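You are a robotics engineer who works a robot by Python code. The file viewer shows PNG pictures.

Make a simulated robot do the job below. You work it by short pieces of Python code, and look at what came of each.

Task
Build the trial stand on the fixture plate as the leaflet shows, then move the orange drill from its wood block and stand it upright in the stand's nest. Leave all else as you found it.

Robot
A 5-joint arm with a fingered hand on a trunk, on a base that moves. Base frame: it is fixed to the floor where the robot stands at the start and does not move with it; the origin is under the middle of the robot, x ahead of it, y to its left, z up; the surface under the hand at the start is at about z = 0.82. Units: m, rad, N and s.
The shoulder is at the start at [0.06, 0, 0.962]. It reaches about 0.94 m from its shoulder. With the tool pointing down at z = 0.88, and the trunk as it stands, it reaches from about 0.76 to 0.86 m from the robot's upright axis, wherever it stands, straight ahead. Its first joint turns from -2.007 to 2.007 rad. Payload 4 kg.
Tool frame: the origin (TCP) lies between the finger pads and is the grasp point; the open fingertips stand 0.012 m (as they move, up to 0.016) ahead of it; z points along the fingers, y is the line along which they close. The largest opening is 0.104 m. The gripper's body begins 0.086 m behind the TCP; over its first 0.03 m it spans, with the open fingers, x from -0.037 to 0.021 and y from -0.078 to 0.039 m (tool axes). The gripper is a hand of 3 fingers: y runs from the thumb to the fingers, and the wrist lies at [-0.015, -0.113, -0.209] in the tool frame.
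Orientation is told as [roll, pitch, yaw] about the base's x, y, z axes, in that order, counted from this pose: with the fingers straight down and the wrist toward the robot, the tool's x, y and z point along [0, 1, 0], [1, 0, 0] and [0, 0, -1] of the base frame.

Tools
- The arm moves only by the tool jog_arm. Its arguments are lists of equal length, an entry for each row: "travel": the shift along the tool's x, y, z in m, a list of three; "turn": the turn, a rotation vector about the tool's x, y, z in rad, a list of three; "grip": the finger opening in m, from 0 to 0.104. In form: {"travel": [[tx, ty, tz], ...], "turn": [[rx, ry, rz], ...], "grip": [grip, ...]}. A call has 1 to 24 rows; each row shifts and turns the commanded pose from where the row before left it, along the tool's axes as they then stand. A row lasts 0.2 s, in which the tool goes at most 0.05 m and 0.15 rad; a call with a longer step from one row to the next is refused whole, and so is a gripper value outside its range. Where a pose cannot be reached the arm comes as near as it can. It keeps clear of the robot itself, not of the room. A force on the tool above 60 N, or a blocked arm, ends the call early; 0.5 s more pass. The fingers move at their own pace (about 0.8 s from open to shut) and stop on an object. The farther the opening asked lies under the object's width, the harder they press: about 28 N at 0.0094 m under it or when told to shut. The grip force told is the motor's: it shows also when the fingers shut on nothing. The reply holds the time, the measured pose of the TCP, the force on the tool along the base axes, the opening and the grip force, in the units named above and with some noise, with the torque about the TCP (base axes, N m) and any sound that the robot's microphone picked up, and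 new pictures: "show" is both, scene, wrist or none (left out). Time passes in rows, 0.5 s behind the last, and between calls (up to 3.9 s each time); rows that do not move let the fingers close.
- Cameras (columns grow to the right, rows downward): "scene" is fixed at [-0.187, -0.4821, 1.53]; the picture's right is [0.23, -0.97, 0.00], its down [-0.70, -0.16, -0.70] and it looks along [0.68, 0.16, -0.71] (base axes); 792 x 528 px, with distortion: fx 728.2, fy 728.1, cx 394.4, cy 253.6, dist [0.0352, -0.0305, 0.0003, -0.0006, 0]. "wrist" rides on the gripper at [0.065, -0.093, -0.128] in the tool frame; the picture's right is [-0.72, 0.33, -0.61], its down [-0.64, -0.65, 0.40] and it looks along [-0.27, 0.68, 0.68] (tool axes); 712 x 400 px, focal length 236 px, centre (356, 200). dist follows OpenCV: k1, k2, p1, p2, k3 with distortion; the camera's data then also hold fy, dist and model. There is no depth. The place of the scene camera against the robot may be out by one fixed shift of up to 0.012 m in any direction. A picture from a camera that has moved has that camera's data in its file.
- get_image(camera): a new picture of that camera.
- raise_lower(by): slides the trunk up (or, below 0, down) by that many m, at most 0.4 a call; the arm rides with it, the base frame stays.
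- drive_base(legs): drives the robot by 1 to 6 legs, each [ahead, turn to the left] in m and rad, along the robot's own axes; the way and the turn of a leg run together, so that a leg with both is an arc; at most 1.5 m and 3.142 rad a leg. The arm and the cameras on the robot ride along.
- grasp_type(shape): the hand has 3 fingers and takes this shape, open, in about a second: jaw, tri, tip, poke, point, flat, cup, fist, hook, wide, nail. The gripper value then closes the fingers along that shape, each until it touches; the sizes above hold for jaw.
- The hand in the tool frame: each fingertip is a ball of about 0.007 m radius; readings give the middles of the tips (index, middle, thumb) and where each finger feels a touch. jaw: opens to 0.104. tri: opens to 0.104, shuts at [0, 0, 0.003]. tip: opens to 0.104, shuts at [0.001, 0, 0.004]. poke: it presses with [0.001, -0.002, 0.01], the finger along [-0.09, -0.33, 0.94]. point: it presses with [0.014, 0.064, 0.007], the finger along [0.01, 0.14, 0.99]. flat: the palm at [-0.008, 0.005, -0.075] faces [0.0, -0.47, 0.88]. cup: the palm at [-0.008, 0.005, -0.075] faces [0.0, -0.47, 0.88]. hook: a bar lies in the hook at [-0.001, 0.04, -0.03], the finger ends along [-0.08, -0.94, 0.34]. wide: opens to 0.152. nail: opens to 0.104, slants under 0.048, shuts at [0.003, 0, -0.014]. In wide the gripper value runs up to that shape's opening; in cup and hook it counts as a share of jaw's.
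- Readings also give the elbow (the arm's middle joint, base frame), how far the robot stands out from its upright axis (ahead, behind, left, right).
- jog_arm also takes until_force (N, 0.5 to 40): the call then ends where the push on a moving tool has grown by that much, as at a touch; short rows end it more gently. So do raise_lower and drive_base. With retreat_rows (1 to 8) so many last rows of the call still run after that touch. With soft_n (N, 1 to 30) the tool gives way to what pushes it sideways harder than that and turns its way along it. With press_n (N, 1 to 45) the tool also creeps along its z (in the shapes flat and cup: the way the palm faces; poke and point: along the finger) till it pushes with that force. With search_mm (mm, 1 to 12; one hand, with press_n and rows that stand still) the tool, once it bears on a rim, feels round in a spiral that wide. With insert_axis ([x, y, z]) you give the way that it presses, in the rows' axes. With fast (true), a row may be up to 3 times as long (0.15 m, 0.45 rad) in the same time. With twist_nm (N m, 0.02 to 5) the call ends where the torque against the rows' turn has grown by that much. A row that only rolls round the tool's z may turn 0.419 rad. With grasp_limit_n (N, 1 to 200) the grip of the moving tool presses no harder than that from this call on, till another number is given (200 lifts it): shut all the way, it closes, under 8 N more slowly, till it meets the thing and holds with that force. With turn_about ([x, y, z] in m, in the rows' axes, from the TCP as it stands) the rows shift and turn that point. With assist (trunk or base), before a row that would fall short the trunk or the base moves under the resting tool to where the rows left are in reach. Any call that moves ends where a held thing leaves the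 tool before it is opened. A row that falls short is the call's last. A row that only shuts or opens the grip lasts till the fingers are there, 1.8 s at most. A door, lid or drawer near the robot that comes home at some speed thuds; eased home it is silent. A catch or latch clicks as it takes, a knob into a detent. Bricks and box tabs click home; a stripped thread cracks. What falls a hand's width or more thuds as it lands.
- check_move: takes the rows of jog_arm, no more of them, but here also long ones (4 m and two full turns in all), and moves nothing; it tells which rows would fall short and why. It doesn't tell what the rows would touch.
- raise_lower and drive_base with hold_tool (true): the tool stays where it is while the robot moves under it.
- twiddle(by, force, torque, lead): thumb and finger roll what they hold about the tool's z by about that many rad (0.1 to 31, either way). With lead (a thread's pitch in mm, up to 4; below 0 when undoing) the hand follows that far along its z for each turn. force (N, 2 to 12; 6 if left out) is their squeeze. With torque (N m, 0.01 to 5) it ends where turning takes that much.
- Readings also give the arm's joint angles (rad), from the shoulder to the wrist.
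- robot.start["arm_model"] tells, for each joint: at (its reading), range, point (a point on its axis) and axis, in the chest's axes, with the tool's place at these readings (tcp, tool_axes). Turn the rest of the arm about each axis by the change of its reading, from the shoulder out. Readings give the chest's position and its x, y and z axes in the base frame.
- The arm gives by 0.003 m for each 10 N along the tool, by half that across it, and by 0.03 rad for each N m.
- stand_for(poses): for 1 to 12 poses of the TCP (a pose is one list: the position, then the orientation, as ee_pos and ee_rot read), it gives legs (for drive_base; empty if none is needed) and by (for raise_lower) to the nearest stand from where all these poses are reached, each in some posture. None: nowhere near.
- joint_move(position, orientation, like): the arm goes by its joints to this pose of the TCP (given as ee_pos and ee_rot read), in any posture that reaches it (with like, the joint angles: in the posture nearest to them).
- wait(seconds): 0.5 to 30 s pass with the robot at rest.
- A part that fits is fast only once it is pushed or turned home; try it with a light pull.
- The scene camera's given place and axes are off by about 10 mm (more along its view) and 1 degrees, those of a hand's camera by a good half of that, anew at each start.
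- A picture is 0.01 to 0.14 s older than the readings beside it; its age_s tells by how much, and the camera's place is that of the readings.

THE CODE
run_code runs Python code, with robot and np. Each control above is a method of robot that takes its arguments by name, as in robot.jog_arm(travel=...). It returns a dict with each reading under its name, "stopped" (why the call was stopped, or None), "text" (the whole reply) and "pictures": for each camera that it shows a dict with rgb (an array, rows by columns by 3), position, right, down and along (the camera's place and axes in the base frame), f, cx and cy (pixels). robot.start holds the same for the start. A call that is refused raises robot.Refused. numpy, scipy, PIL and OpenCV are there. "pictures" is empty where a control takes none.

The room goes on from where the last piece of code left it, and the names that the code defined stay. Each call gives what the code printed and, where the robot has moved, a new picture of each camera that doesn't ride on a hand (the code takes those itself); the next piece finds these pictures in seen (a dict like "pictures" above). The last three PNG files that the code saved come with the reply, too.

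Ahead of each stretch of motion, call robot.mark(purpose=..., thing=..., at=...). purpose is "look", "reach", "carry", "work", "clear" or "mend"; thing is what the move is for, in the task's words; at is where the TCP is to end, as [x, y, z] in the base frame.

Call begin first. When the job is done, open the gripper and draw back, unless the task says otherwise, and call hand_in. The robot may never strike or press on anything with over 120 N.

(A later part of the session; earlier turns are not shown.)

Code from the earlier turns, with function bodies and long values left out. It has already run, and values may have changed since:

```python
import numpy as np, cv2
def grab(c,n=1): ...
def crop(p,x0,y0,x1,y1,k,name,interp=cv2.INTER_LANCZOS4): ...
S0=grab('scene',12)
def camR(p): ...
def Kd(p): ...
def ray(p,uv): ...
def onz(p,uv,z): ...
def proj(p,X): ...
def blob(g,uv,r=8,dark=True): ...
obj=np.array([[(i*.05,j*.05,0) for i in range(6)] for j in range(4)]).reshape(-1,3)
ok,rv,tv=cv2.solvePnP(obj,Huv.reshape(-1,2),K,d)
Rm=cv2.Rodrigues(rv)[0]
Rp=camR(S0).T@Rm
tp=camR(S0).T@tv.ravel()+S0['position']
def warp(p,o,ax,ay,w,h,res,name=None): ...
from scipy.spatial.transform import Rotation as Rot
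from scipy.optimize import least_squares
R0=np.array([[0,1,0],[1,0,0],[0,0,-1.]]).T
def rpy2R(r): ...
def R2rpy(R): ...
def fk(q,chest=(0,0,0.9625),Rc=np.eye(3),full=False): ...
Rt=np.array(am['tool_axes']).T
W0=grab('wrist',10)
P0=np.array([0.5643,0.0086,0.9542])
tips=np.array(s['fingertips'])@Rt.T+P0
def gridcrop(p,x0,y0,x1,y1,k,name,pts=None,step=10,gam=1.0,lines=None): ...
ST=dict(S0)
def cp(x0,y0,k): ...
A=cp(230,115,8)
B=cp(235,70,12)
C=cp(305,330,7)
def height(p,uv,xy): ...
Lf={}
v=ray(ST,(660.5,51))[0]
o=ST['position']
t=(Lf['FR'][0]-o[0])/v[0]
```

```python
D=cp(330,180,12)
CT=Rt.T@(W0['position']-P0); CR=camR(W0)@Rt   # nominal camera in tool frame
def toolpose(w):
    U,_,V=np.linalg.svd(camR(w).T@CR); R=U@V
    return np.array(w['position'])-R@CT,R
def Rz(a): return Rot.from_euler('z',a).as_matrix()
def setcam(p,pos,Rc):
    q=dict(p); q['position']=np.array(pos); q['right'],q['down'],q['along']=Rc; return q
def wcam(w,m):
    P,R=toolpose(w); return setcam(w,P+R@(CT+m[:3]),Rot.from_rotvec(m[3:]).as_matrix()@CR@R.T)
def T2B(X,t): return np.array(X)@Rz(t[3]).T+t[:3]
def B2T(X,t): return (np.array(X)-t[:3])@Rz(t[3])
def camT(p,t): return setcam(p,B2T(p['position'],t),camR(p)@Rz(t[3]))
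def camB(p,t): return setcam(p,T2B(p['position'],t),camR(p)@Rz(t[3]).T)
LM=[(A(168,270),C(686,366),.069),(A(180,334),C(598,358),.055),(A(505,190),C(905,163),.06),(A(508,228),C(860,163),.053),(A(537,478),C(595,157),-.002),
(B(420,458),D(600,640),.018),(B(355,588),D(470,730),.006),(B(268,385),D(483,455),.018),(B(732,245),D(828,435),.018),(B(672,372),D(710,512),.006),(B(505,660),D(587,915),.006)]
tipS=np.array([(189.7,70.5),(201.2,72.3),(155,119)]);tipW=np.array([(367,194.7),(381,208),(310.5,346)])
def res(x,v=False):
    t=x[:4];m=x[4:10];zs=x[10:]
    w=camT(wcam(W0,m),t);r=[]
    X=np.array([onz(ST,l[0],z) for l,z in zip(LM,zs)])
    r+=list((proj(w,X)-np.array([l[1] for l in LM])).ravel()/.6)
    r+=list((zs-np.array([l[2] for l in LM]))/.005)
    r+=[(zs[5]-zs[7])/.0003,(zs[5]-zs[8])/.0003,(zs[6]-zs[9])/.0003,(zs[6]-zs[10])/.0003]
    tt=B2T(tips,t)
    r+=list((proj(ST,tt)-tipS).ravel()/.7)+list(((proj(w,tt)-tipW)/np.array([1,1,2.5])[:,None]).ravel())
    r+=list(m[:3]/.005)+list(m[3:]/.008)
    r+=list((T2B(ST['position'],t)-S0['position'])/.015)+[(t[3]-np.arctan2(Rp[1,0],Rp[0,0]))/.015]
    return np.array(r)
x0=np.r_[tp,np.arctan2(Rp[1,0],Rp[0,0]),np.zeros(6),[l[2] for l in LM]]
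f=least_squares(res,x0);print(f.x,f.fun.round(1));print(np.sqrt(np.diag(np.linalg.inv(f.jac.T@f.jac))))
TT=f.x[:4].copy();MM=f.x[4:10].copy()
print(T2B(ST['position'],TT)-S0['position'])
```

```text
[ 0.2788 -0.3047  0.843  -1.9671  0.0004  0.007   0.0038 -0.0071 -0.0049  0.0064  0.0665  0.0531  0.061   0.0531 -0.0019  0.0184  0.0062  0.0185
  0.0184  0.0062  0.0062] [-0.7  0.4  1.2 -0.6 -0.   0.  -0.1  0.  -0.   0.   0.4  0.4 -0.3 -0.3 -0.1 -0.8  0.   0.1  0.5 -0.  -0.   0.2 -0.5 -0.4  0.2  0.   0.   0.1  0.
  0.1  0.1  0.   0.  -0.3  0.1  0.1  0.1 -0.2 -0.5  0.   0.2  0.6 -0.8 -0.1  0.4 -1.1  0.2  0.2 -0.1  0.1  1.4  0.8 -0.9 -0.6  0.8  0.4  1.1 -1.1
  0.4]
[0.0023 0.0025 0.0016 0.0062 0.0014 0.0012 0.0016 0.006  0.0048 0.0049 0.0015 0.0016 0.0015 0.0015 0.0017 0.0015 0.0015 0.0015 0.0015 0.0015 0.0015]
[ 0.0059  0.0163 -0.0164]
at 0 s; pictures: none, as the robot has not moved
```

```python
import pickle
from scipy.spatial.transform import Slerp
WT=np.array([-0.0151,-0.1134,-0.2092]); AX=np.array([0,0.6018,0.7986])
st={'r':robot.start,'grip':0.104}
def upd(r):
    if 'ee_pos' in r: st['r']=r
    return r
def shoulder():
    r=st['r']; return np.array(r['chest position'])+0.06*np.array(r['chest axes'][0])
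def meas():
    return toolpose(robot.get_image(camera='wrist')['pictures']['wrist'])
def normG(G):
    a=G@AX; return Rz(-np.arctan2(a[1],a[0]))@G
def poseR(P,G=R0,S=None):
    S=shoulder() if S is None else S
    d=-(G@WT)[1]; q=np.array(P)[:2]-S[:2]
    az=np.arctan2(q[1],q[0])-np.arcsin(d/np.linalg.norm(q)); return Rz(az)@G
def smooth(pts,rad):
    pts=[np.array(p,float) for p in pts]; out=[pts[0]]
    for i in range(1,len(pts)-1):
        a,b,c=pts[i-1:i+2]; r=rad[i-1] if np.ndim(rad) else rad
        la,lc=np.linalg.norm(a-b),np.linalg.norm(c-b)
        ra=min(r,la*(1 if i==1 else .5)); rc=min(r,lc*(1 if i==len(pts)-2 else .5))
        p0=b+(a-b)*ra/max(la,1e-9); p2=b+(c-b)*rc/max(lc,1e-9)
        for t in np.linspace(0,1,15): out.append((1-t)**2*p0+2*t*(1-t)*b+t*t*p2)
    out.append(pts[-1]); return np.array(out)
def plan(wps,grip=None,G=R0,vmax=.042,v0=.012,v1=.007,acc=.012,rad=.03,gspan=(0,.6),Gspan=(0,1),start=None,nmin=1,S=None):
    """wps in T frame -> list of poses (base) and grips"""
    P,R=meas() if start is None else start
    c=smooth([P]+[T2B(w,TT) for w in wps],rad)
    L=np.r_[0,np.cumsum(np.linalg.norm(np.diff(c,axis=0),axis=1))]; Lt=max(L[-1],1e-6)
    Gs=normG(R); sl=Slerp([0,1],Rot.from_matrix([Gs,G]))
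    for sc in (1,.85,.7,.55,.45,.35,.25,.15):
        ss=np.linspace(0,Lt,400); v=sc*np.minimum(vmax,np.minimum(np.sqrt(v0**2*.25+2*acc*ss),np.sqrt(v1**2*.25+2*acc*.7*(Lt-ss))))
        tt=np.r_[0,np.cumsum(np.diff(ss)/(.5*(v[1:]+v[:-1])))]; n=max(nmin,int(np.ceil(tt[-1])))
        sk=np.interp(np.linspace(0,tt[-1],n+1)[1:],tt,ss)
        poses=[];grips=[];g0=st['grip'];g1=g0 if grip is None else grip
        for x in sk:
            p=np.array([np.interp(x,L,c[:,k]) for k in range(3)]); f=x/Lt
            fg=np.clip((f-Gspan[0])/(Gspan[1]-Gspan[0]),0,1)
            poses.append((p,poseR(p,normG(sl(fg).as_matrix()),S)))
            grips.append(float(g0+(g1-g0)*np.clip((f-gspan[0])/(gspan[1]-gspan[0]),0,1)))
        tr,tu=torows(poses,(P,R))
        if np.linalg.norm(tu,axis=1).max()<.14 and np.linalg.norm(tr,axis=1).max()<.0495: break
    return dict(travel=tr,turn=tu,grip=grips),poses
def torows(poses,start):
    P,R=start;tr=[];tu=[]
    for p,r in poses:
        tr.append((R.T@(p-P)).tolist());tu.append(Rot.from_matrix(R.T@r).as_rotvec().tolist());P,R=p,r
    return tr,tu
def brief(r):
    P,R=meas()
    print('t',r.get('time_s'),'stop',r['stopped'],'T',B2T(P,TT).round(4),'tilt',R2rpy(R)[:2].round(3),'F',r.get('wrist_force'),'w',r.get('gripper_width'),r.get('grip_force'))
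    std=('time_s','ee_pos','ee_rot','wrist_force','ft_torque','gripper_width','grip_force','shape','fingertips','joint angles','elbow','trunk travel','robot x','stands out','chest ')
    for l in r['text'].split('\n'):
        if not l.startswith(std): print('   ',l)
def jog(rows,quiet=False,**kw):
    n=len(rows['grip'])
    for i in range(0,n,24):
        r=upd(robot.jog_arm(**{k:v[i:i+24] for k,v in rows.items()},**kw)); st['grip']=rows['grip'][min(n,i+24)-1]
        if r['stopped']: break
    if not quiet: brief(r)
    return r
def go(wps,kw={},**k):
    rows,poses=plan(wps,**k); return jog(rows,**kw)
def still(n,g=None): return dict(travel=[[0,0,0]]*n,turn=[[0,0,0]]*n,grip=[st['grip'] if g is None else g]*n)
def mark(p,thing,at): robot.mark(purpose=p,thing=thing,at=[float(x) for x in T2B(at,TT)])
OBS={}
def look(name,n=5):
    o=dict(S=grab('scene',n),W=grab('wrist',n),r=st['r']); o['P'],o['R']=toolpose(o['W']); OBS[name]=o; return o
OBS['start']=dict(S=S0,W=W0,r=robot.start,P=P0,R=Rt)
def save(p,name,k=2,gam=.8): gridcrop(p,0,0,p['rgb'].shape[1],p['rgb'].shape[0],k,name,step=50,gam=gam)
zr=-.005
POST=np.array([onz(ST,A(*b),zr+.0718) for b in [(168,270),(396,383),(629,499),(872,626)]]);print(POST)
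ROD=np.array([onz(ST,A(*b),zr+h) for b,h in [((505,190),.0654),((716,132),.1),((947,63),.1345)]]);print(ROD)
print(B2T(P0,TT),B2T(shoulder(),TT))
rows,poses=plan([(-.3,.11,.115),(-.135,.11,.11),(POST[3,0],POST[3,1]-.004,.092)],grip=.038,rad=.08,gspan=(0,.35))
print(len(poses),robot.check_move(**rows)['text'])
rows,poses=plan([(-.135,.11,.11),(.25,.15,.04)],grip=.038,rad=.08,gspan=(0,.35))
print(len(poses),robot.check_move(**rows)['text'])
```

```text
[[-0.2788  0.1523  0.0668]
 [-0.2286  0.1529  0.0668]
 [-0.1793  0.1533  0.0668]
 [-0.129   0.1527  0.0668]]
[[-0.2547  0.2079  0.0604]
 [-0.2046  0.2077  0.095 ]
 [-0.1555  0.2085  0.1295]]
[-0.3992  0.1424  0.1112] [-0.1968 -0.3195  0.1195]
11 every row is in reach
fingertips at the last pose, as now bent (base frame): [[0.518, -0.269, 0.932], [0.509, -0.284, 0.931], [0.416, -0.211, 0.933]]
20 every row is in reach
fingertips at the last pose, as now bent (base frame): [[0.348, -0.644, 0.879], [0.333, -0.652, 0.878], [0.298, -0.539, 0.88]]
at 0 s; pictures: scene
```

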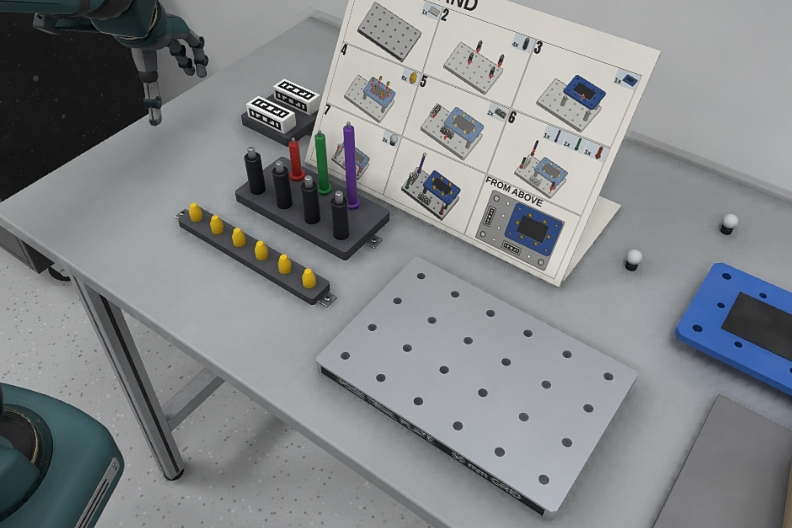

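```python
mark('reach','black post',(POST[3,0],POST[3,1],.04))
r=go([(-.3,.11,.115),(-.14,.11,.11),(POST[3,0],.135,.095)],grip=.036,rad=.08,gspan=(0,.35))
print(r['text'])
o=look('p4a');save(o['W'],'a.png');gridcrop(o['S'],230,30,430,260,5,'b.png',gam=.7);
```

```text
t 2.6 stop None T [-0.1294  0.1356  0.0946] tilt [ 0.    -0.001] F [-0.7, 0.4, 0.7] w 0.0369 0.2
    joints allow a turn about the tool's z of: [0.0, 0.0]
time_s: 2.6
ee_pos: [0.4541, -0.2368, 0.9381]
ee_rot: [-0.001, -0.001, -0.576]
wrist_force: [-0.7, 0.4, 0.7]
ft_torque: [0.0, 0.0, -0.01]
gripper_width: 0.0369
grip_force: 0.2
shape: jaw
fingertips: [[0.0058, 0.0246, 0.0037], [-0.0112, 0.0247, 0.0038], [-0.0007, -0.0259, 0.0028]]
joint angles: [0.574, -0.037, 0.0, 2.166, 0.0, 0.367, 0.0]
elbow: [0.0791, -0.012, 1.3025]
joints allow a turn about the tool's z of: [0.0, 0.0]
trunk travel left (down, up): [-0.475, 0.515]
robot x, y, heading: [0.0044, 0.0032, -0.005]
stands out: [0.505, 0.286, 0.326, 0.326]
chest position: [0.0002, -0.0001, 0.9625]
chest axes: [[1.0, 0.0, -0.0002], [0.0, 1.0, 0.0001], [0.0002, -0.0001, 1.0]]
at 3 s; pictures: scene, a.png, b.png
```

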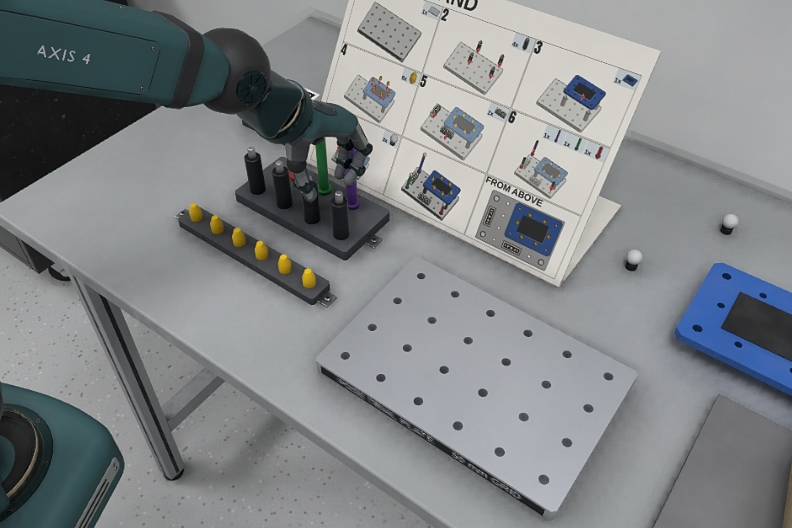

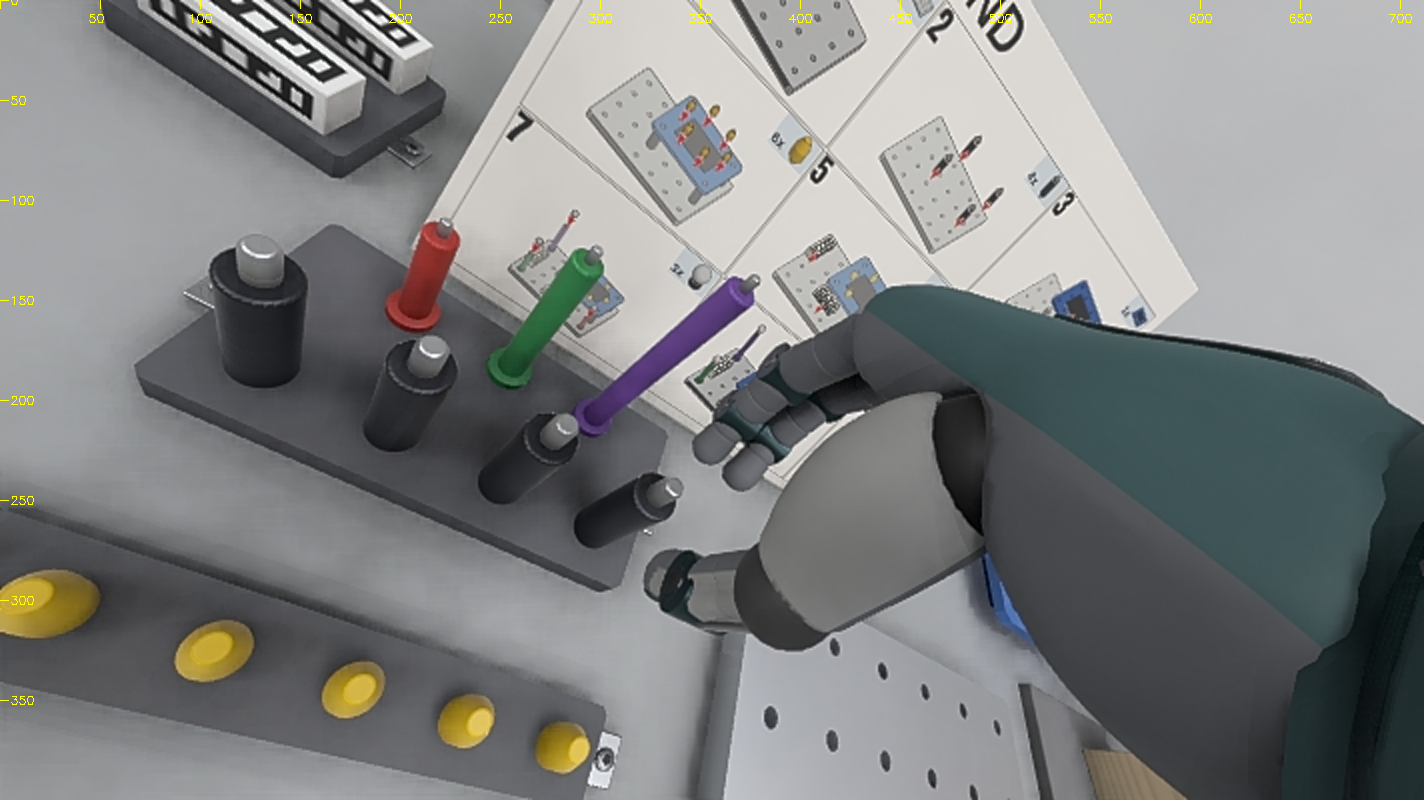

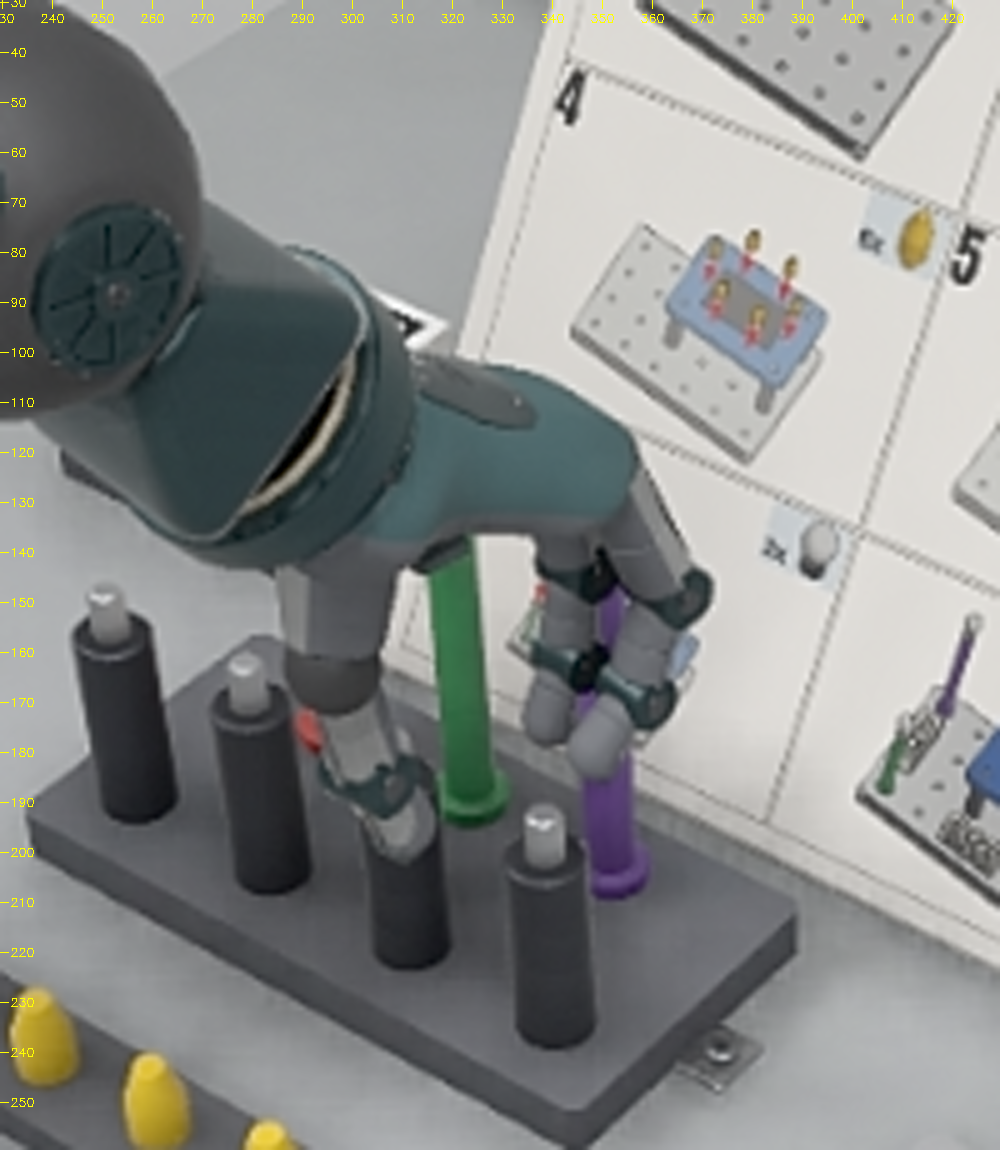

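```python
o=OBS['p4a'];w=camT(wcam(o['W'],MM),TT)
HOLES=obj.copy()
tipsT=B2T(np.array(o['r']['fingertips'])@o['R'].T+o['P'],TT)
pts=proj(w,np.r_[POST,ROD,HOLES,tipsT])
gridcrop(w,100,95,400,305,5,'a.png',pts,gam=.7);
gridcrop(w,0,270,520,400,3,'b.png',pts,step=20);
gridcrop(o['S'],280,120,380,210,11,'c.png',proj(ST,tipsT),gam=.7);
```

```text
at 3 s; pictures: a.png, b.png, c.png
```

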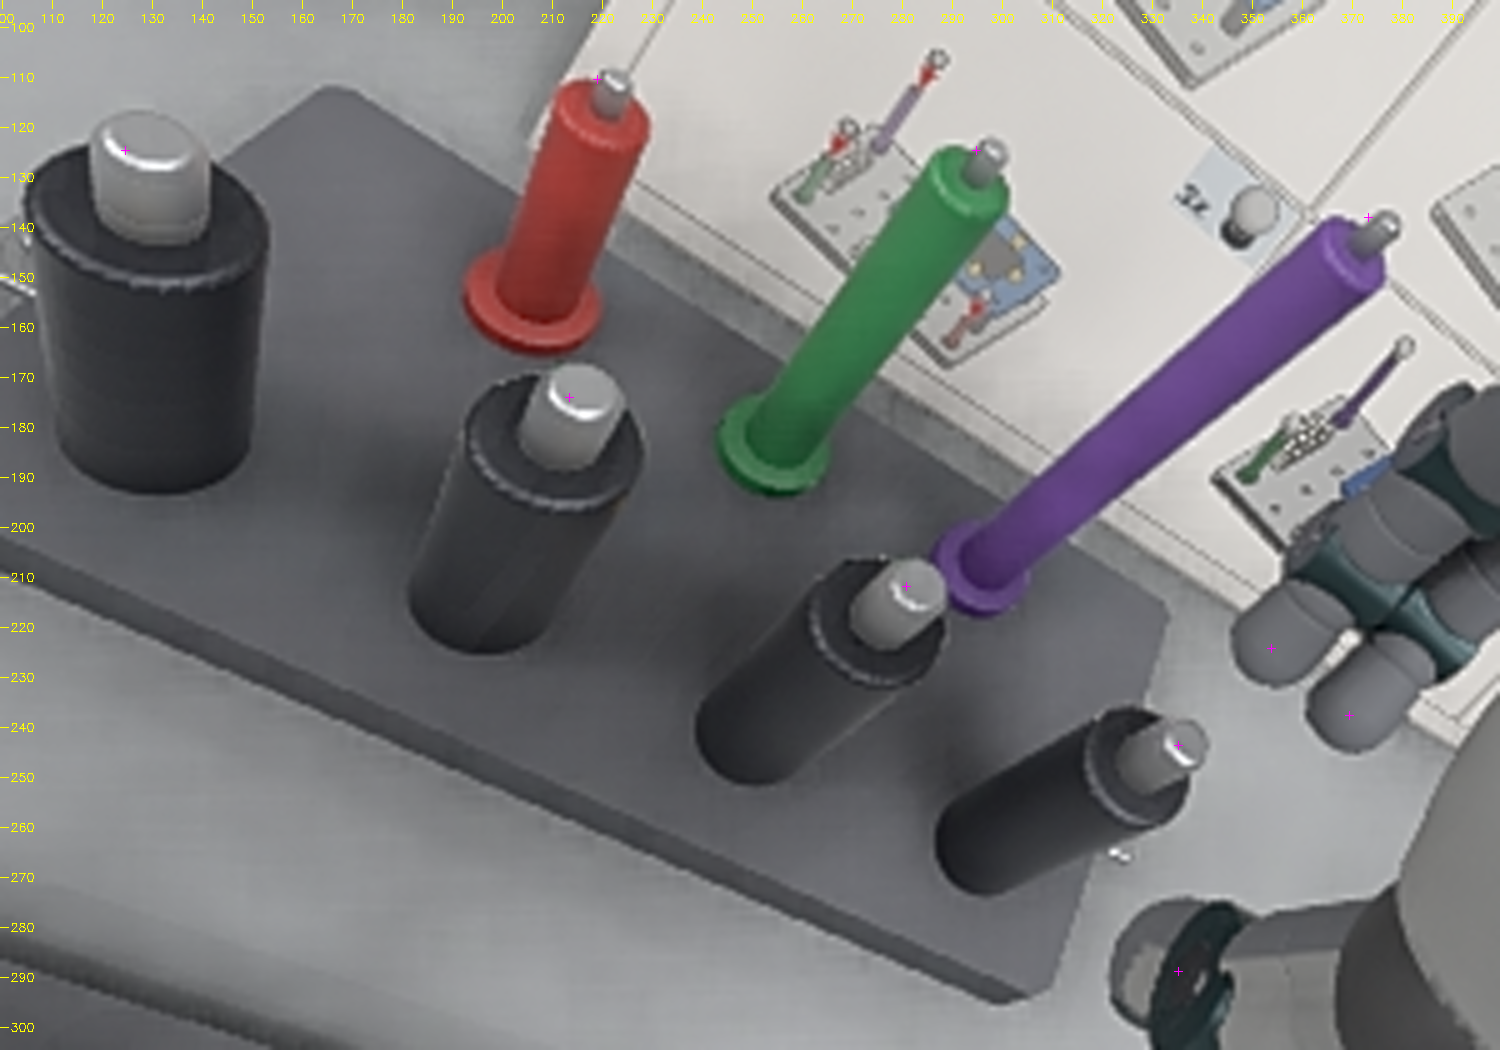

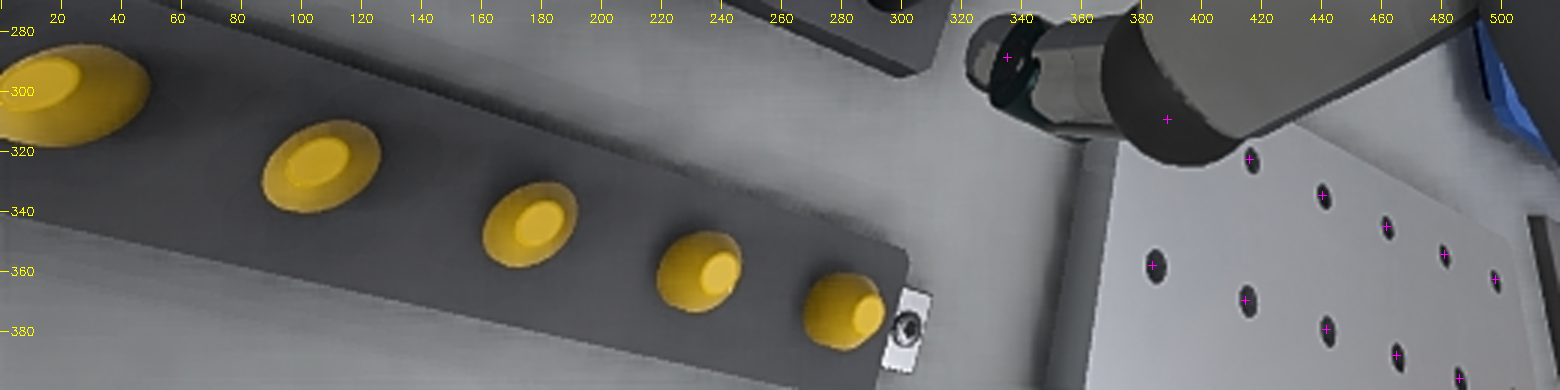

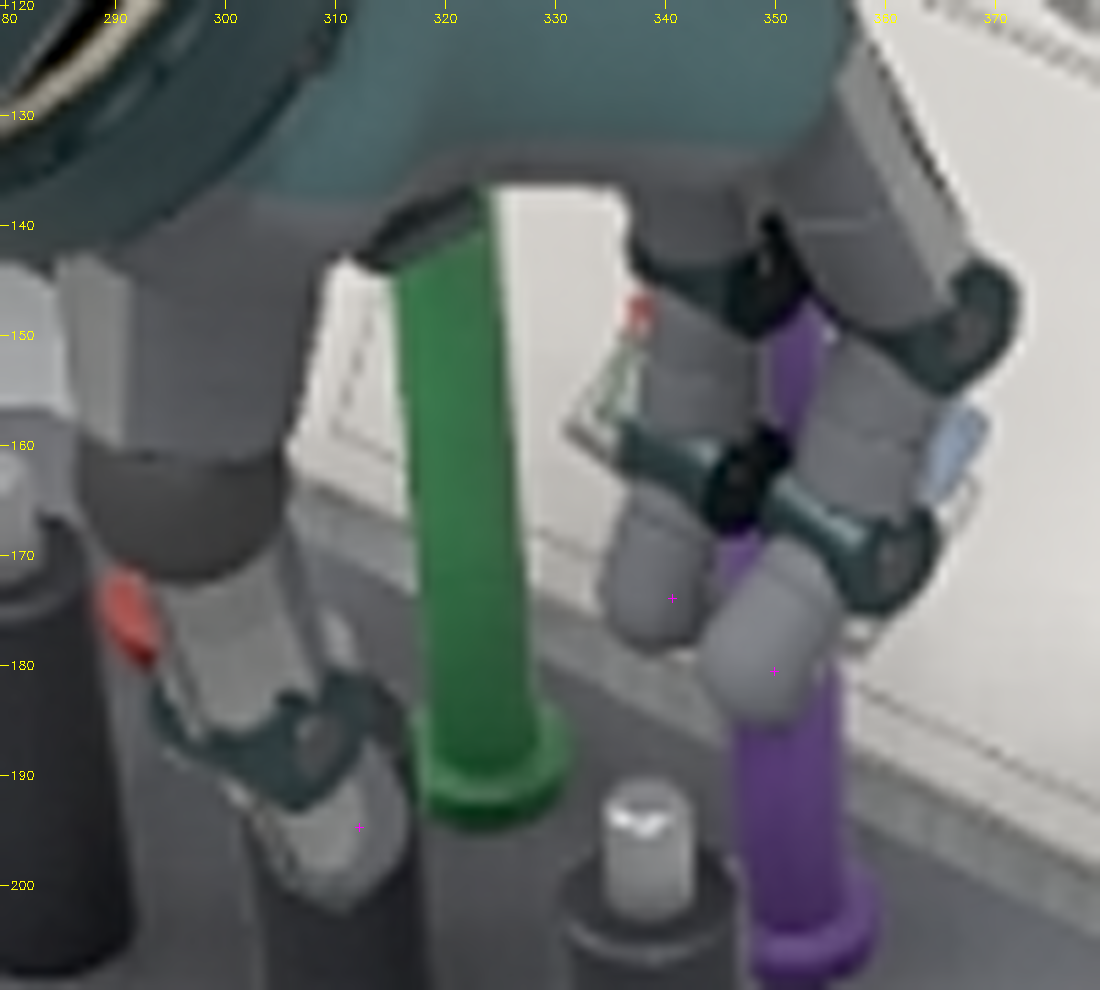

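```python
from scipy import ndimage as ndi
def holeblob(p,X,rad=.005,maxoff=3.0):
    """centre of the dark ellipse of a hole at X (camera p in T frame)"""
    ang=np.linspace(0,2*np.pi,48,endpoint=False); g=p['rgb'].mean(2) if p['rgb'].ndim==3 else p['rgb']
    c=proj(p,X)
    if (X-p['position'])@p['along']<=0: return None
    e=proj(p,X+rad*np.c_[np.cos(ang),np.sin(ang),0*ang]); ec=e.mean(0); dv=e-ec; off=np.zeros(2)
    sc=np.linspace(.3,1.8,46)
    for it in range(4):
        q=ec+off+dv[:,None,:]*sc[None,:,None]
        if q[...,0].min()<0 or q[...,1].min()<0 or q[...,0].max()>g.shape[1]-1 or q[...,1].max()>g.shape[0]-1: return None
        pr=ndi.map_coordinates(g,[q[...,1],q[...,0]],order=1)
        ins=np.median(pr[:,:8]); outs=pr[:,-5:].mean(1); out=np.median(outs)
        if out-ins<15: return None
        thr=(ins+out)/2; k=np.argmax(pr>thr,axis=1); k=np.clip(k,1,None)
        a=pr[np.arange(48),k-1];b=pr[np.arange(48),k]; sr=sc[k-1]+(sc[1]-sc[0])*np.clip((thr-a)/(b-a+1e-6),0,1)
        sr[(pr>thr).sum(1)==0]=1.8
        off=off+2*((sr-sr.mean())[:,None]*dv).mean(0)
    if sr.std()>.07 or np.linalg.norm(off)>maxoff or not .7<sr.mean()<1.3: return None
    return c+off,sr.mean()*rad
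LMK={}; OB=[]; TIP=[]
for j in range(4):
    for i in range(6): OB.append(('start','S',(i,j),holeblob(ST,np.array([i*.05,j*.05,0]))[0],.1))
print('hole r',np.mean([holeblob(ST,h)[1] for h in HOLES]))
def addholes(name,sig=.25):
    w=camT(wcam(OBS[name]['W'],MM),TT);n=0
    for j in range(4):
        for i in range(6):
            b=holeblob(w,np.array([i*.05,j*.05,0]))
            if b is not None: OB.append((name,'W',(i,j),b[0],sig));n+=1
    return n
print(addholes('p4a'))
E=cp(100,95,5);F=cp(0,270,3);Gc=cp(280,120,11);Y=cp(170,195,8)
def addlm(n,X0,*obs):
    LMK[n]=np.array(X0,float)
    for v,c,uv,sg in obs: OB.append((v,c,n,np.array(uv),sg))
for i,(a,e) in enumerate(zip([(168,270),(396,383),(629,499),(872,626)],[(149,142),(586,392),(916,582),(1186,743)])):
    addlm('post%d'%i,POST[i],('start','S',A(*a),.4),('p4a','W',E(*e),.5))
OB.append(('start','W','post0',C(686,366),.6))
for i,(a,e) in enumerate(zip([(505,190),(716,132),(947,63)],[(616,80),(993,150),(1388,222)])):
    addlm('rod%d'%i,ROD[i],('start','S',A(*a),.4),('p4a','W',E(*e),.5))
OB.append(('start','W','rod0',C(905,163),.6))
for i,(a,e) in enumerate(zip([(189,80),(361,179),(537,281),(720,386),(909,495),(1105,609)],[None,(38,84),(317,162),(539,223),(719,273),(868,314)])):
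    addlm('y%d'%i,onz(ST,Y(*a),.02),('start','S',Y(*a),.3))
    if e: OB.append(('p4a','W','y%d'%i,F(*e),.4 if i>1 else 1))
for i,l in enumerate(LM[5:]): addlm('mk%d'%i,onz(ST,l[0],l[2]),('start','S',l[0],.3),('start','W',l[1],.4))
for k in range(3): TIP+= [('start','S',k,tipS[k],.7),('start','W',k,tipW[k],[1,1,2.5][k])]
TIP+=[('p4a','S',0,Gc(655,598),.6),('p4a','S',1,Gc(760,668),.6),('p4a','S',2,Gc(347,840),1),('p4a','W',0,E(1276,642),.6),('p4a','W',1,E(1353,708),.6),('p4a','W',2,E(1175,965),1.5)]
PRI=[lambda L:[(L['y0'][2]-L['y1'][2])/.0003]+[(L['y%d'%i][2]-L['y5'][2])/.0003 for i in range(1,5)]+[(L['post%d'%i][2]-L['post3'][2])/.0003 for i in range(3)]+[(L['mk0'][2]-L['mk2'][2])/.0003,(L['mk0'][2]-L['mk3'][2])/.0003,(L['mk1'][2]-L['mk4'][2])/.0003,(L['mk1'][2]-L['mk5'][2])/.0003]]
ST0=dict(ST)
def bundle(verbose=True):
    global TT,MM,ST
    names=list(LMK)
    def un(x):
        t=x[:4];m=x[4:10];sc=setcam(ST0,ST0['position']+x[10:13],Rot.from_rotvec(x[13:16]).as_matrix()@camR(ST0))
        return t,m,sc,{n:x[16+3*i:19+3*i] for i,n in enumerate(names)}
    groups={}
    for o in OB: groups.setdefault(o[:2],[]).append(o)
    def res(x):
        t,m,sc,L=un(x);r=[];cams={}
        def cam(v,c):
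            if c=='S': return sc
            if v not in cams: cams[v]=camT(wcam(OBS[v]['W'],m),t)
            return cams[v]
        for (v,c),os_ in groups.items():
            X=np.array([L[o[2]] if isinstance(o[2],str) else (o[2][0]*.05,o[2][1]*.05,0) for o in os_])
            r+=list(((proj(cam(v,c),X)-np.array([o[3] for o in os_]))/np.array([o[4] for o in os_])[:,None]).ravel())
        for v,c,k,uv,sg in TIP:
            o=OBS[v];X=B2T(o['R']@np.array(o['r']['fingertips'][k])+o['P'],t); r+=list((proj(cam(v,c),X)-uv)/sg)
        r+=list(m[:3]/.006)+list(m[3:]/.009)
        for p in PRI: r+=p(L)
        for n in names: r+=list((L[n]-LMK[n])/.05)
        return np.array(r)
    x0=np.r_[TT,MM,np.zeros(6),np.concatenate([LMK[n] for n in names])]
    f=least_squares(res,x0,loss='soft_l1',f_scale=2,x_scale=.001)
    TT,MM,ST,L=un(f.x); LMK.update(L)
    print('TT',TT,'MM',MM,'rms',np.sqrt((f.fun**2).mean()).round(2)); print('sd',np.sqrt(np.diag(np.linalg.inv(f.jac.T@f.jac)))[:16])
    i=0
    for key,os_ in groups.items():
        e=f.fun[i:i+2*len(os_)].reshape(-1,2)*np.array([o[4] for o in os_])[:,None];i+=2*len(os_)
        if verbose: print(key,len(os_),'mean',e.mean(0).round(2),'rms',np.sqrt((e**2).mean()).round(2))
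    if verbose: print('tips',(f.fun[i:i+2*len(TIP)].reshape(-1,2)*np.array([o[4] for o in TIP])[:,None]).round(1).tolist())
bundle()
for n in LMK: print(n,LMK[n])
def tri(*obs):
    Am=np.zeros((3,3));b=np.zeros(3)
    for p,uv in obs:
        v=ray(p,uv)[0];Mx=np.eye(3)-np.outer(v,v);Am+=Mx;b+=Mx@np.array(p['position'])
    return np.linalg.solve(Am,b)
def intool(X,o): return o['R'].T@(T2B(X,TT)-o['P'])
# middle finger's joint caps, seen by the scene camera, assumed at tool x=-0.021
def onplane(p,uv,o,ax,val):
    v=o['R'].T@Rz(TT[3])@ray(p,uv)[0];c=intool(p['position'],o);return c+v*(val-c[ax])/v[ax]
for n,uv in [('mid DIP',Gc(893,560)),('mid PIP',Gc(980,322)),('MCP',(350,122))]:
    print(n,[onplane(ST,uv,o,0,x).round(4) for x in (-.018,-.021,-.024)])
w=camT(wcam(o['W'],MM),TT)
for n,uv in [('idx DIP',E(1310,545)),('idx PIP',E(1440,415))]:
    print(n,[onplane(w,uv,o,0,x).round(4) for x in (.013,.016,.019)])
```

```text
hole r 0.005067505073147224
9
TT [ 0.2779 -0.3065  0.8439 -1.9659] MM [ 0.0006  0.0052  0.0044 -0.0109 -0.0081  0.0108] rms 0.32
sd [0.0004 0.0004 0.0004 0.0013 0.0004 0.0005 0.0005 0.0023 0.0016 0.0016 0.0006 0.0005 0.0005 0.0007 0.0007 0.0004]
('start', 'S') 43 mean [-0.    0.01] rms 0.06
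('p4a', 'W') 21 mean [ 0.01 -0.03] rms 0.07
('start', 'W') 8 mean [0.03 0.01] rms 0.1
tips [[-0.4, -0.3], [0.4, -0.1], [-0.3, 0.1], [-0.7, -0.3], [0.1, -0.7], [1.5, -2.8], [0.7, -0.1], [0.3, 0.1], [0.1, -1.4], [-0.4, 0.4], [-0.4, 0.6], [1.4, -0.4]]
post0 [-0.2799  0.1534  0.0658]
post1 [-0.2295  0.1537  0.0659]
post2 [-0.1802  0.154   0.0658]
post3 [-0.1296  0.1533  0.0659]
rod0 [-0.2549  0.2083  0.06  ]
rod1 [-0.2049  0.2081  0.0948]
rod2 [-0.1551  0.2081  0.13  ]
y0 [-0.31    0.0655  0.0126]
y1 [-0.2698  0.0653  0.0126]
y2 [-0.2298  0.0651  0.0126]
y3 [-0.1899  0.0652  0.0126]
y4 [-0.1499  0.0652  0.0126]
y5 [-0.1098  0.0652  0.0126]
mk0 [-0.3754  0.2848  0.0173]
mk1 [-0.3752  0.2707  0.0051]
mk2 [-0.4013  0.2846  0.0173]
mk3 [-0.3754  0.3449  0.0172]
mk4 [-0.3752  0.331   0.0051]
mk5 [-0.3498  0.2709  0.0051]
mid DIP [array([-0.018 ,  0.0383, -0.0082]), array([-0.021 ,  0.0357, -0.0115]), array([-0.024 ,  0.0332, -0.0148])]
mid PIP [array([-0.018 ,  0.0519, -0.0339]), array([-0.021 ,  0.0493, -0.037 ]), array([-0.024 ,  0.0466, -0.0402])]
MCP [array([-0.018 ,  0.0248, -0.0863]), array([-0.021 ,  0.0223, -0.0891]), array([-0.024 ,  0.0198, -0.092 ])]
idx DIP [array([ 0.013 ,  0.0331, -0.0087]), array([ 0.016 ,  0.0261, -0.0154]), array([ 0.019 ,  0.0191, -0.022 ])]
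idx PIP [array([ 0.013 ,  0.0488, -0.0308]), array([ 0.016 ,  0.0409, -0.0362]), array([ 0.019 ,  0.0331, -0.0416])]
at 3 s; pictures: none, as the robot has not moved
```

```python
def yzcross(o,uvS,uvW):
    w=camT(wcam(o['W'],MM),TT)
    f=least_squares(lambda x:onplane(ST,uvS,o,0,x[0])[1:]-onplane(w,uvW,o,0,x[1])[1:],[0,.015],x_scale=.001)
    return f.x,onplane(ST,uvS,o,0,f.x[0])
print('PIP',yzcross(o,Gc(778,272),E(1440,415)),'DIP',yzcross(o,Gc(745,480),E(1310,545)))
print([onplane(ST,Gc(778,272),o,0,x).round(4) for x in (.002,0,-.002,-.004)])
def tcp_for(X,off,G=R0):
    """TCP (T frame) so that tool point off lies at X (T frame)"""
    Xb=T2B(X,TT);P=Xb.copy()
    for _ in range(4): P=Xb-poseR(P,G)@np.array(off)
    return B2T(P,TT)
GP=np.array([-.0022,.0008,0])
g=tcp_for((-.13,.1535,.040),GP);print(g)
r=go([g+[0,0,.038],g],rad=.015,vmax=.025,v1=.005)
o=look('p4b');w=camT(wcam(o['W'],MM),TT)
gridcrop(w,250,140,430,330,6,'a.png',proj(w,[LMK['post3'],LMK['rod2']]),gam=.7);gridcrop(o['S'],290,130,400,250,8,'b.png',gam=.7);
```

```text
PIP (array([-0.0004,  0.017 ]), array([-0.0004,  0.0384, -0.0379])) DIP (array([0.0106, 0.0095]), array([ 0.0106,  0.0413, -0.0009]))
[array([ 0.002 ,  0.0404, -0.0355]), array([ 0.    ,  0.0387, -0.0375]), array([-0.002 ,  0.0371, -0.0395]), array([-0.004 ,  0.0354, -0.0415])]
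[-0.1323  0.1531  0.04  ]
t 4.1 stop None T [-0.1328  0.1539  0.0379] tilt [0.003 0.001] F [0.5, -0.7, 0.2] w 0.0374 0.0
    joints allow a turn about the tool's z of: [0.0, 0.0]
at 4 s; pictures: scene, a.png, b.png
```

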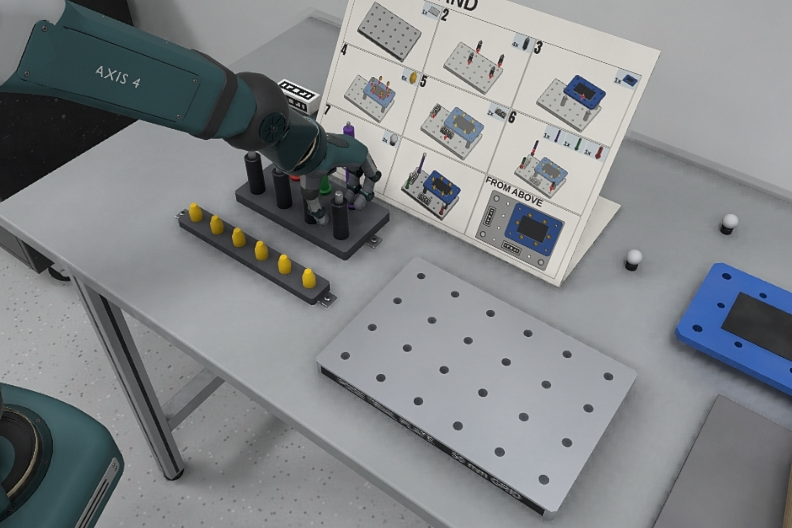

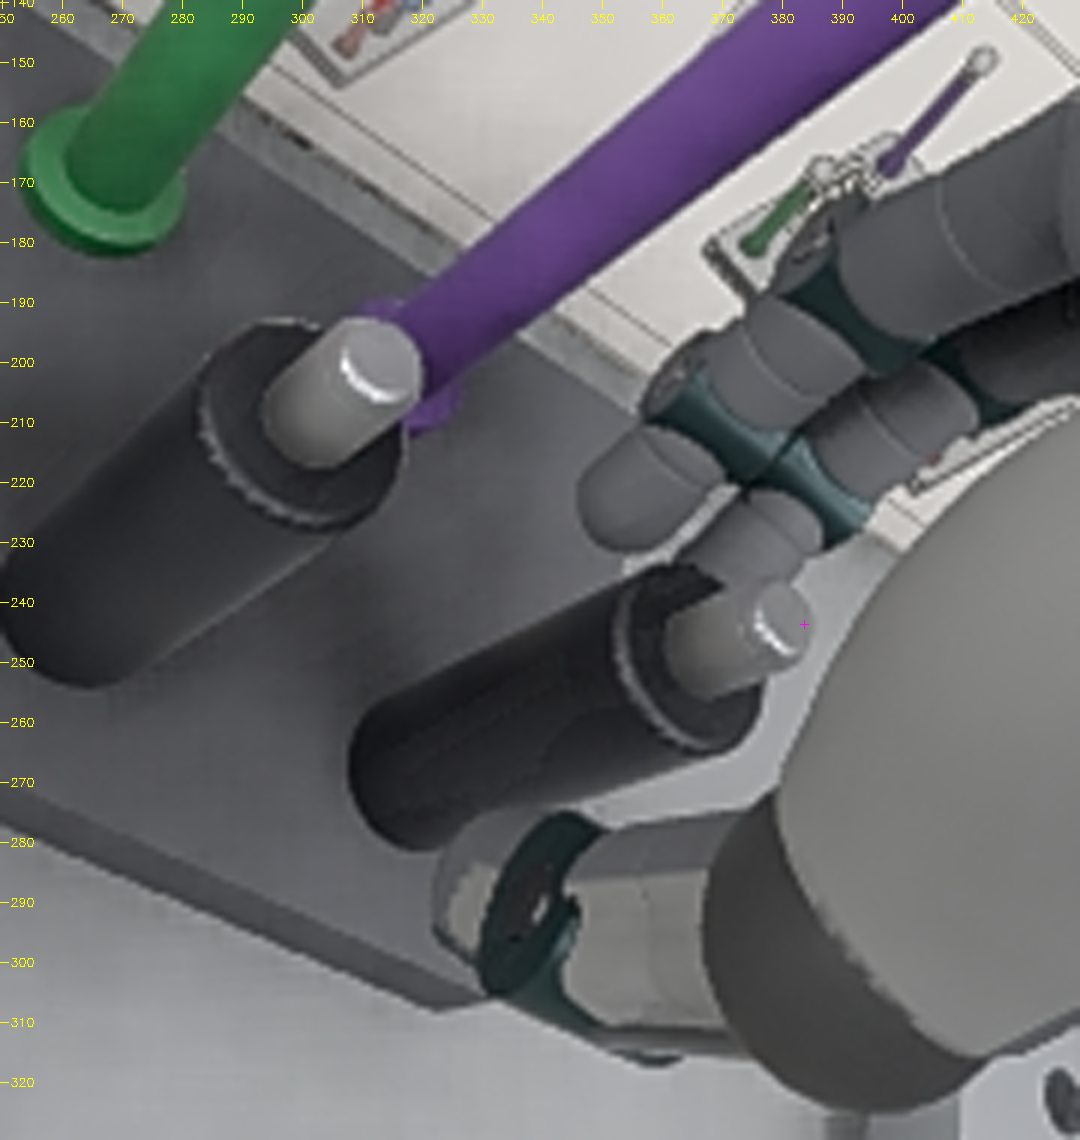

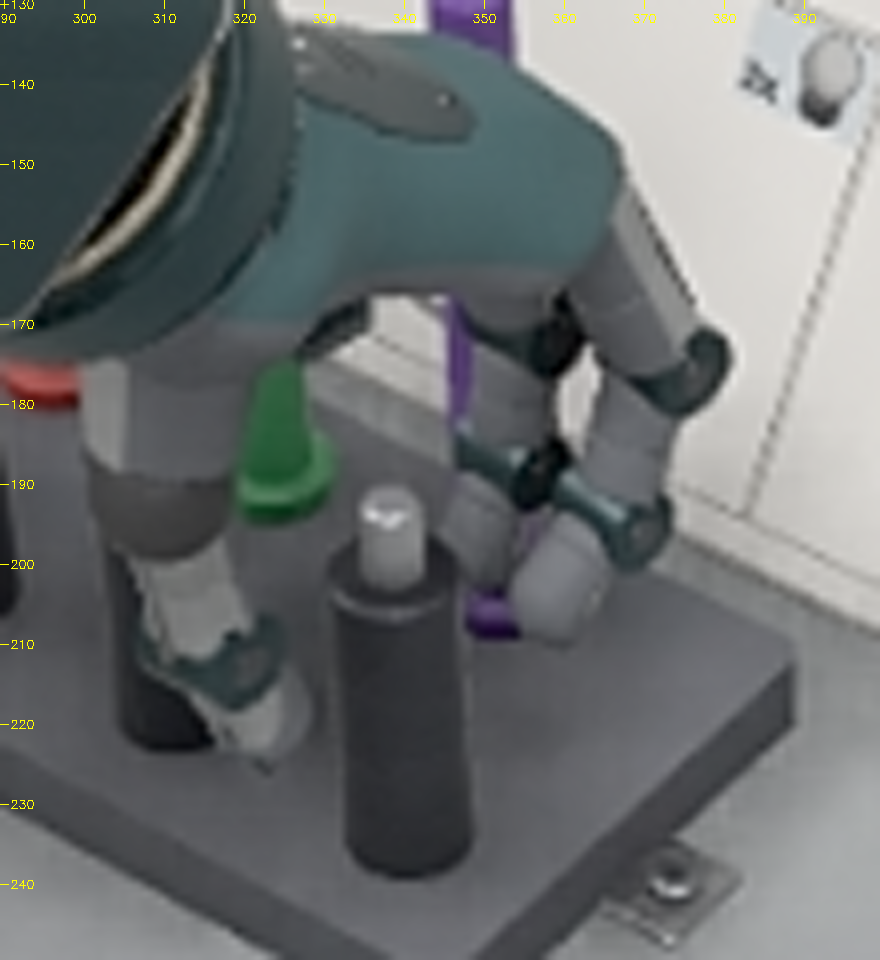

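```python
for i in range(3):
    p=robot.get_image(camera='wrist')['pictures']['wrist'];P,R=toolpose(p);print(B2T(P,TT),R2rpy(R),p['age_s'])
o=look('p4b');w=camT(wcam(o['W'],MM),TT)
print(addholes('p4b'))
gridcrop(w,200,60,460,330,4,'a.png',proj(w,[LMK[k] for k in LMK]),gam=.7);
print(o['r']['joint angles'],B2T(fk(o['r']['joint angles'])[0],TT),B2T(o['r']['ee_pos'],TT))
```

```text
[-0.1328  0.1539  0.0379] [ 0.0029  0.0009 -0.5677] 0.029
[-0.1328  0.1539  0.0379] [ 0.0029  0.0009 -0.5677] 0.029
[-0.1328  0.1539  0.0379] [ 0.0029  0.0009 -0.5677] 0.029
3
[0.567, 0.096, 0.0, 2.185, 0.0, 0.213, 0.005] [-0.1324  0.1534  0.041 ] [-0.1329  0.1534  0.0404]
at 4 s; pictures: a.png
```

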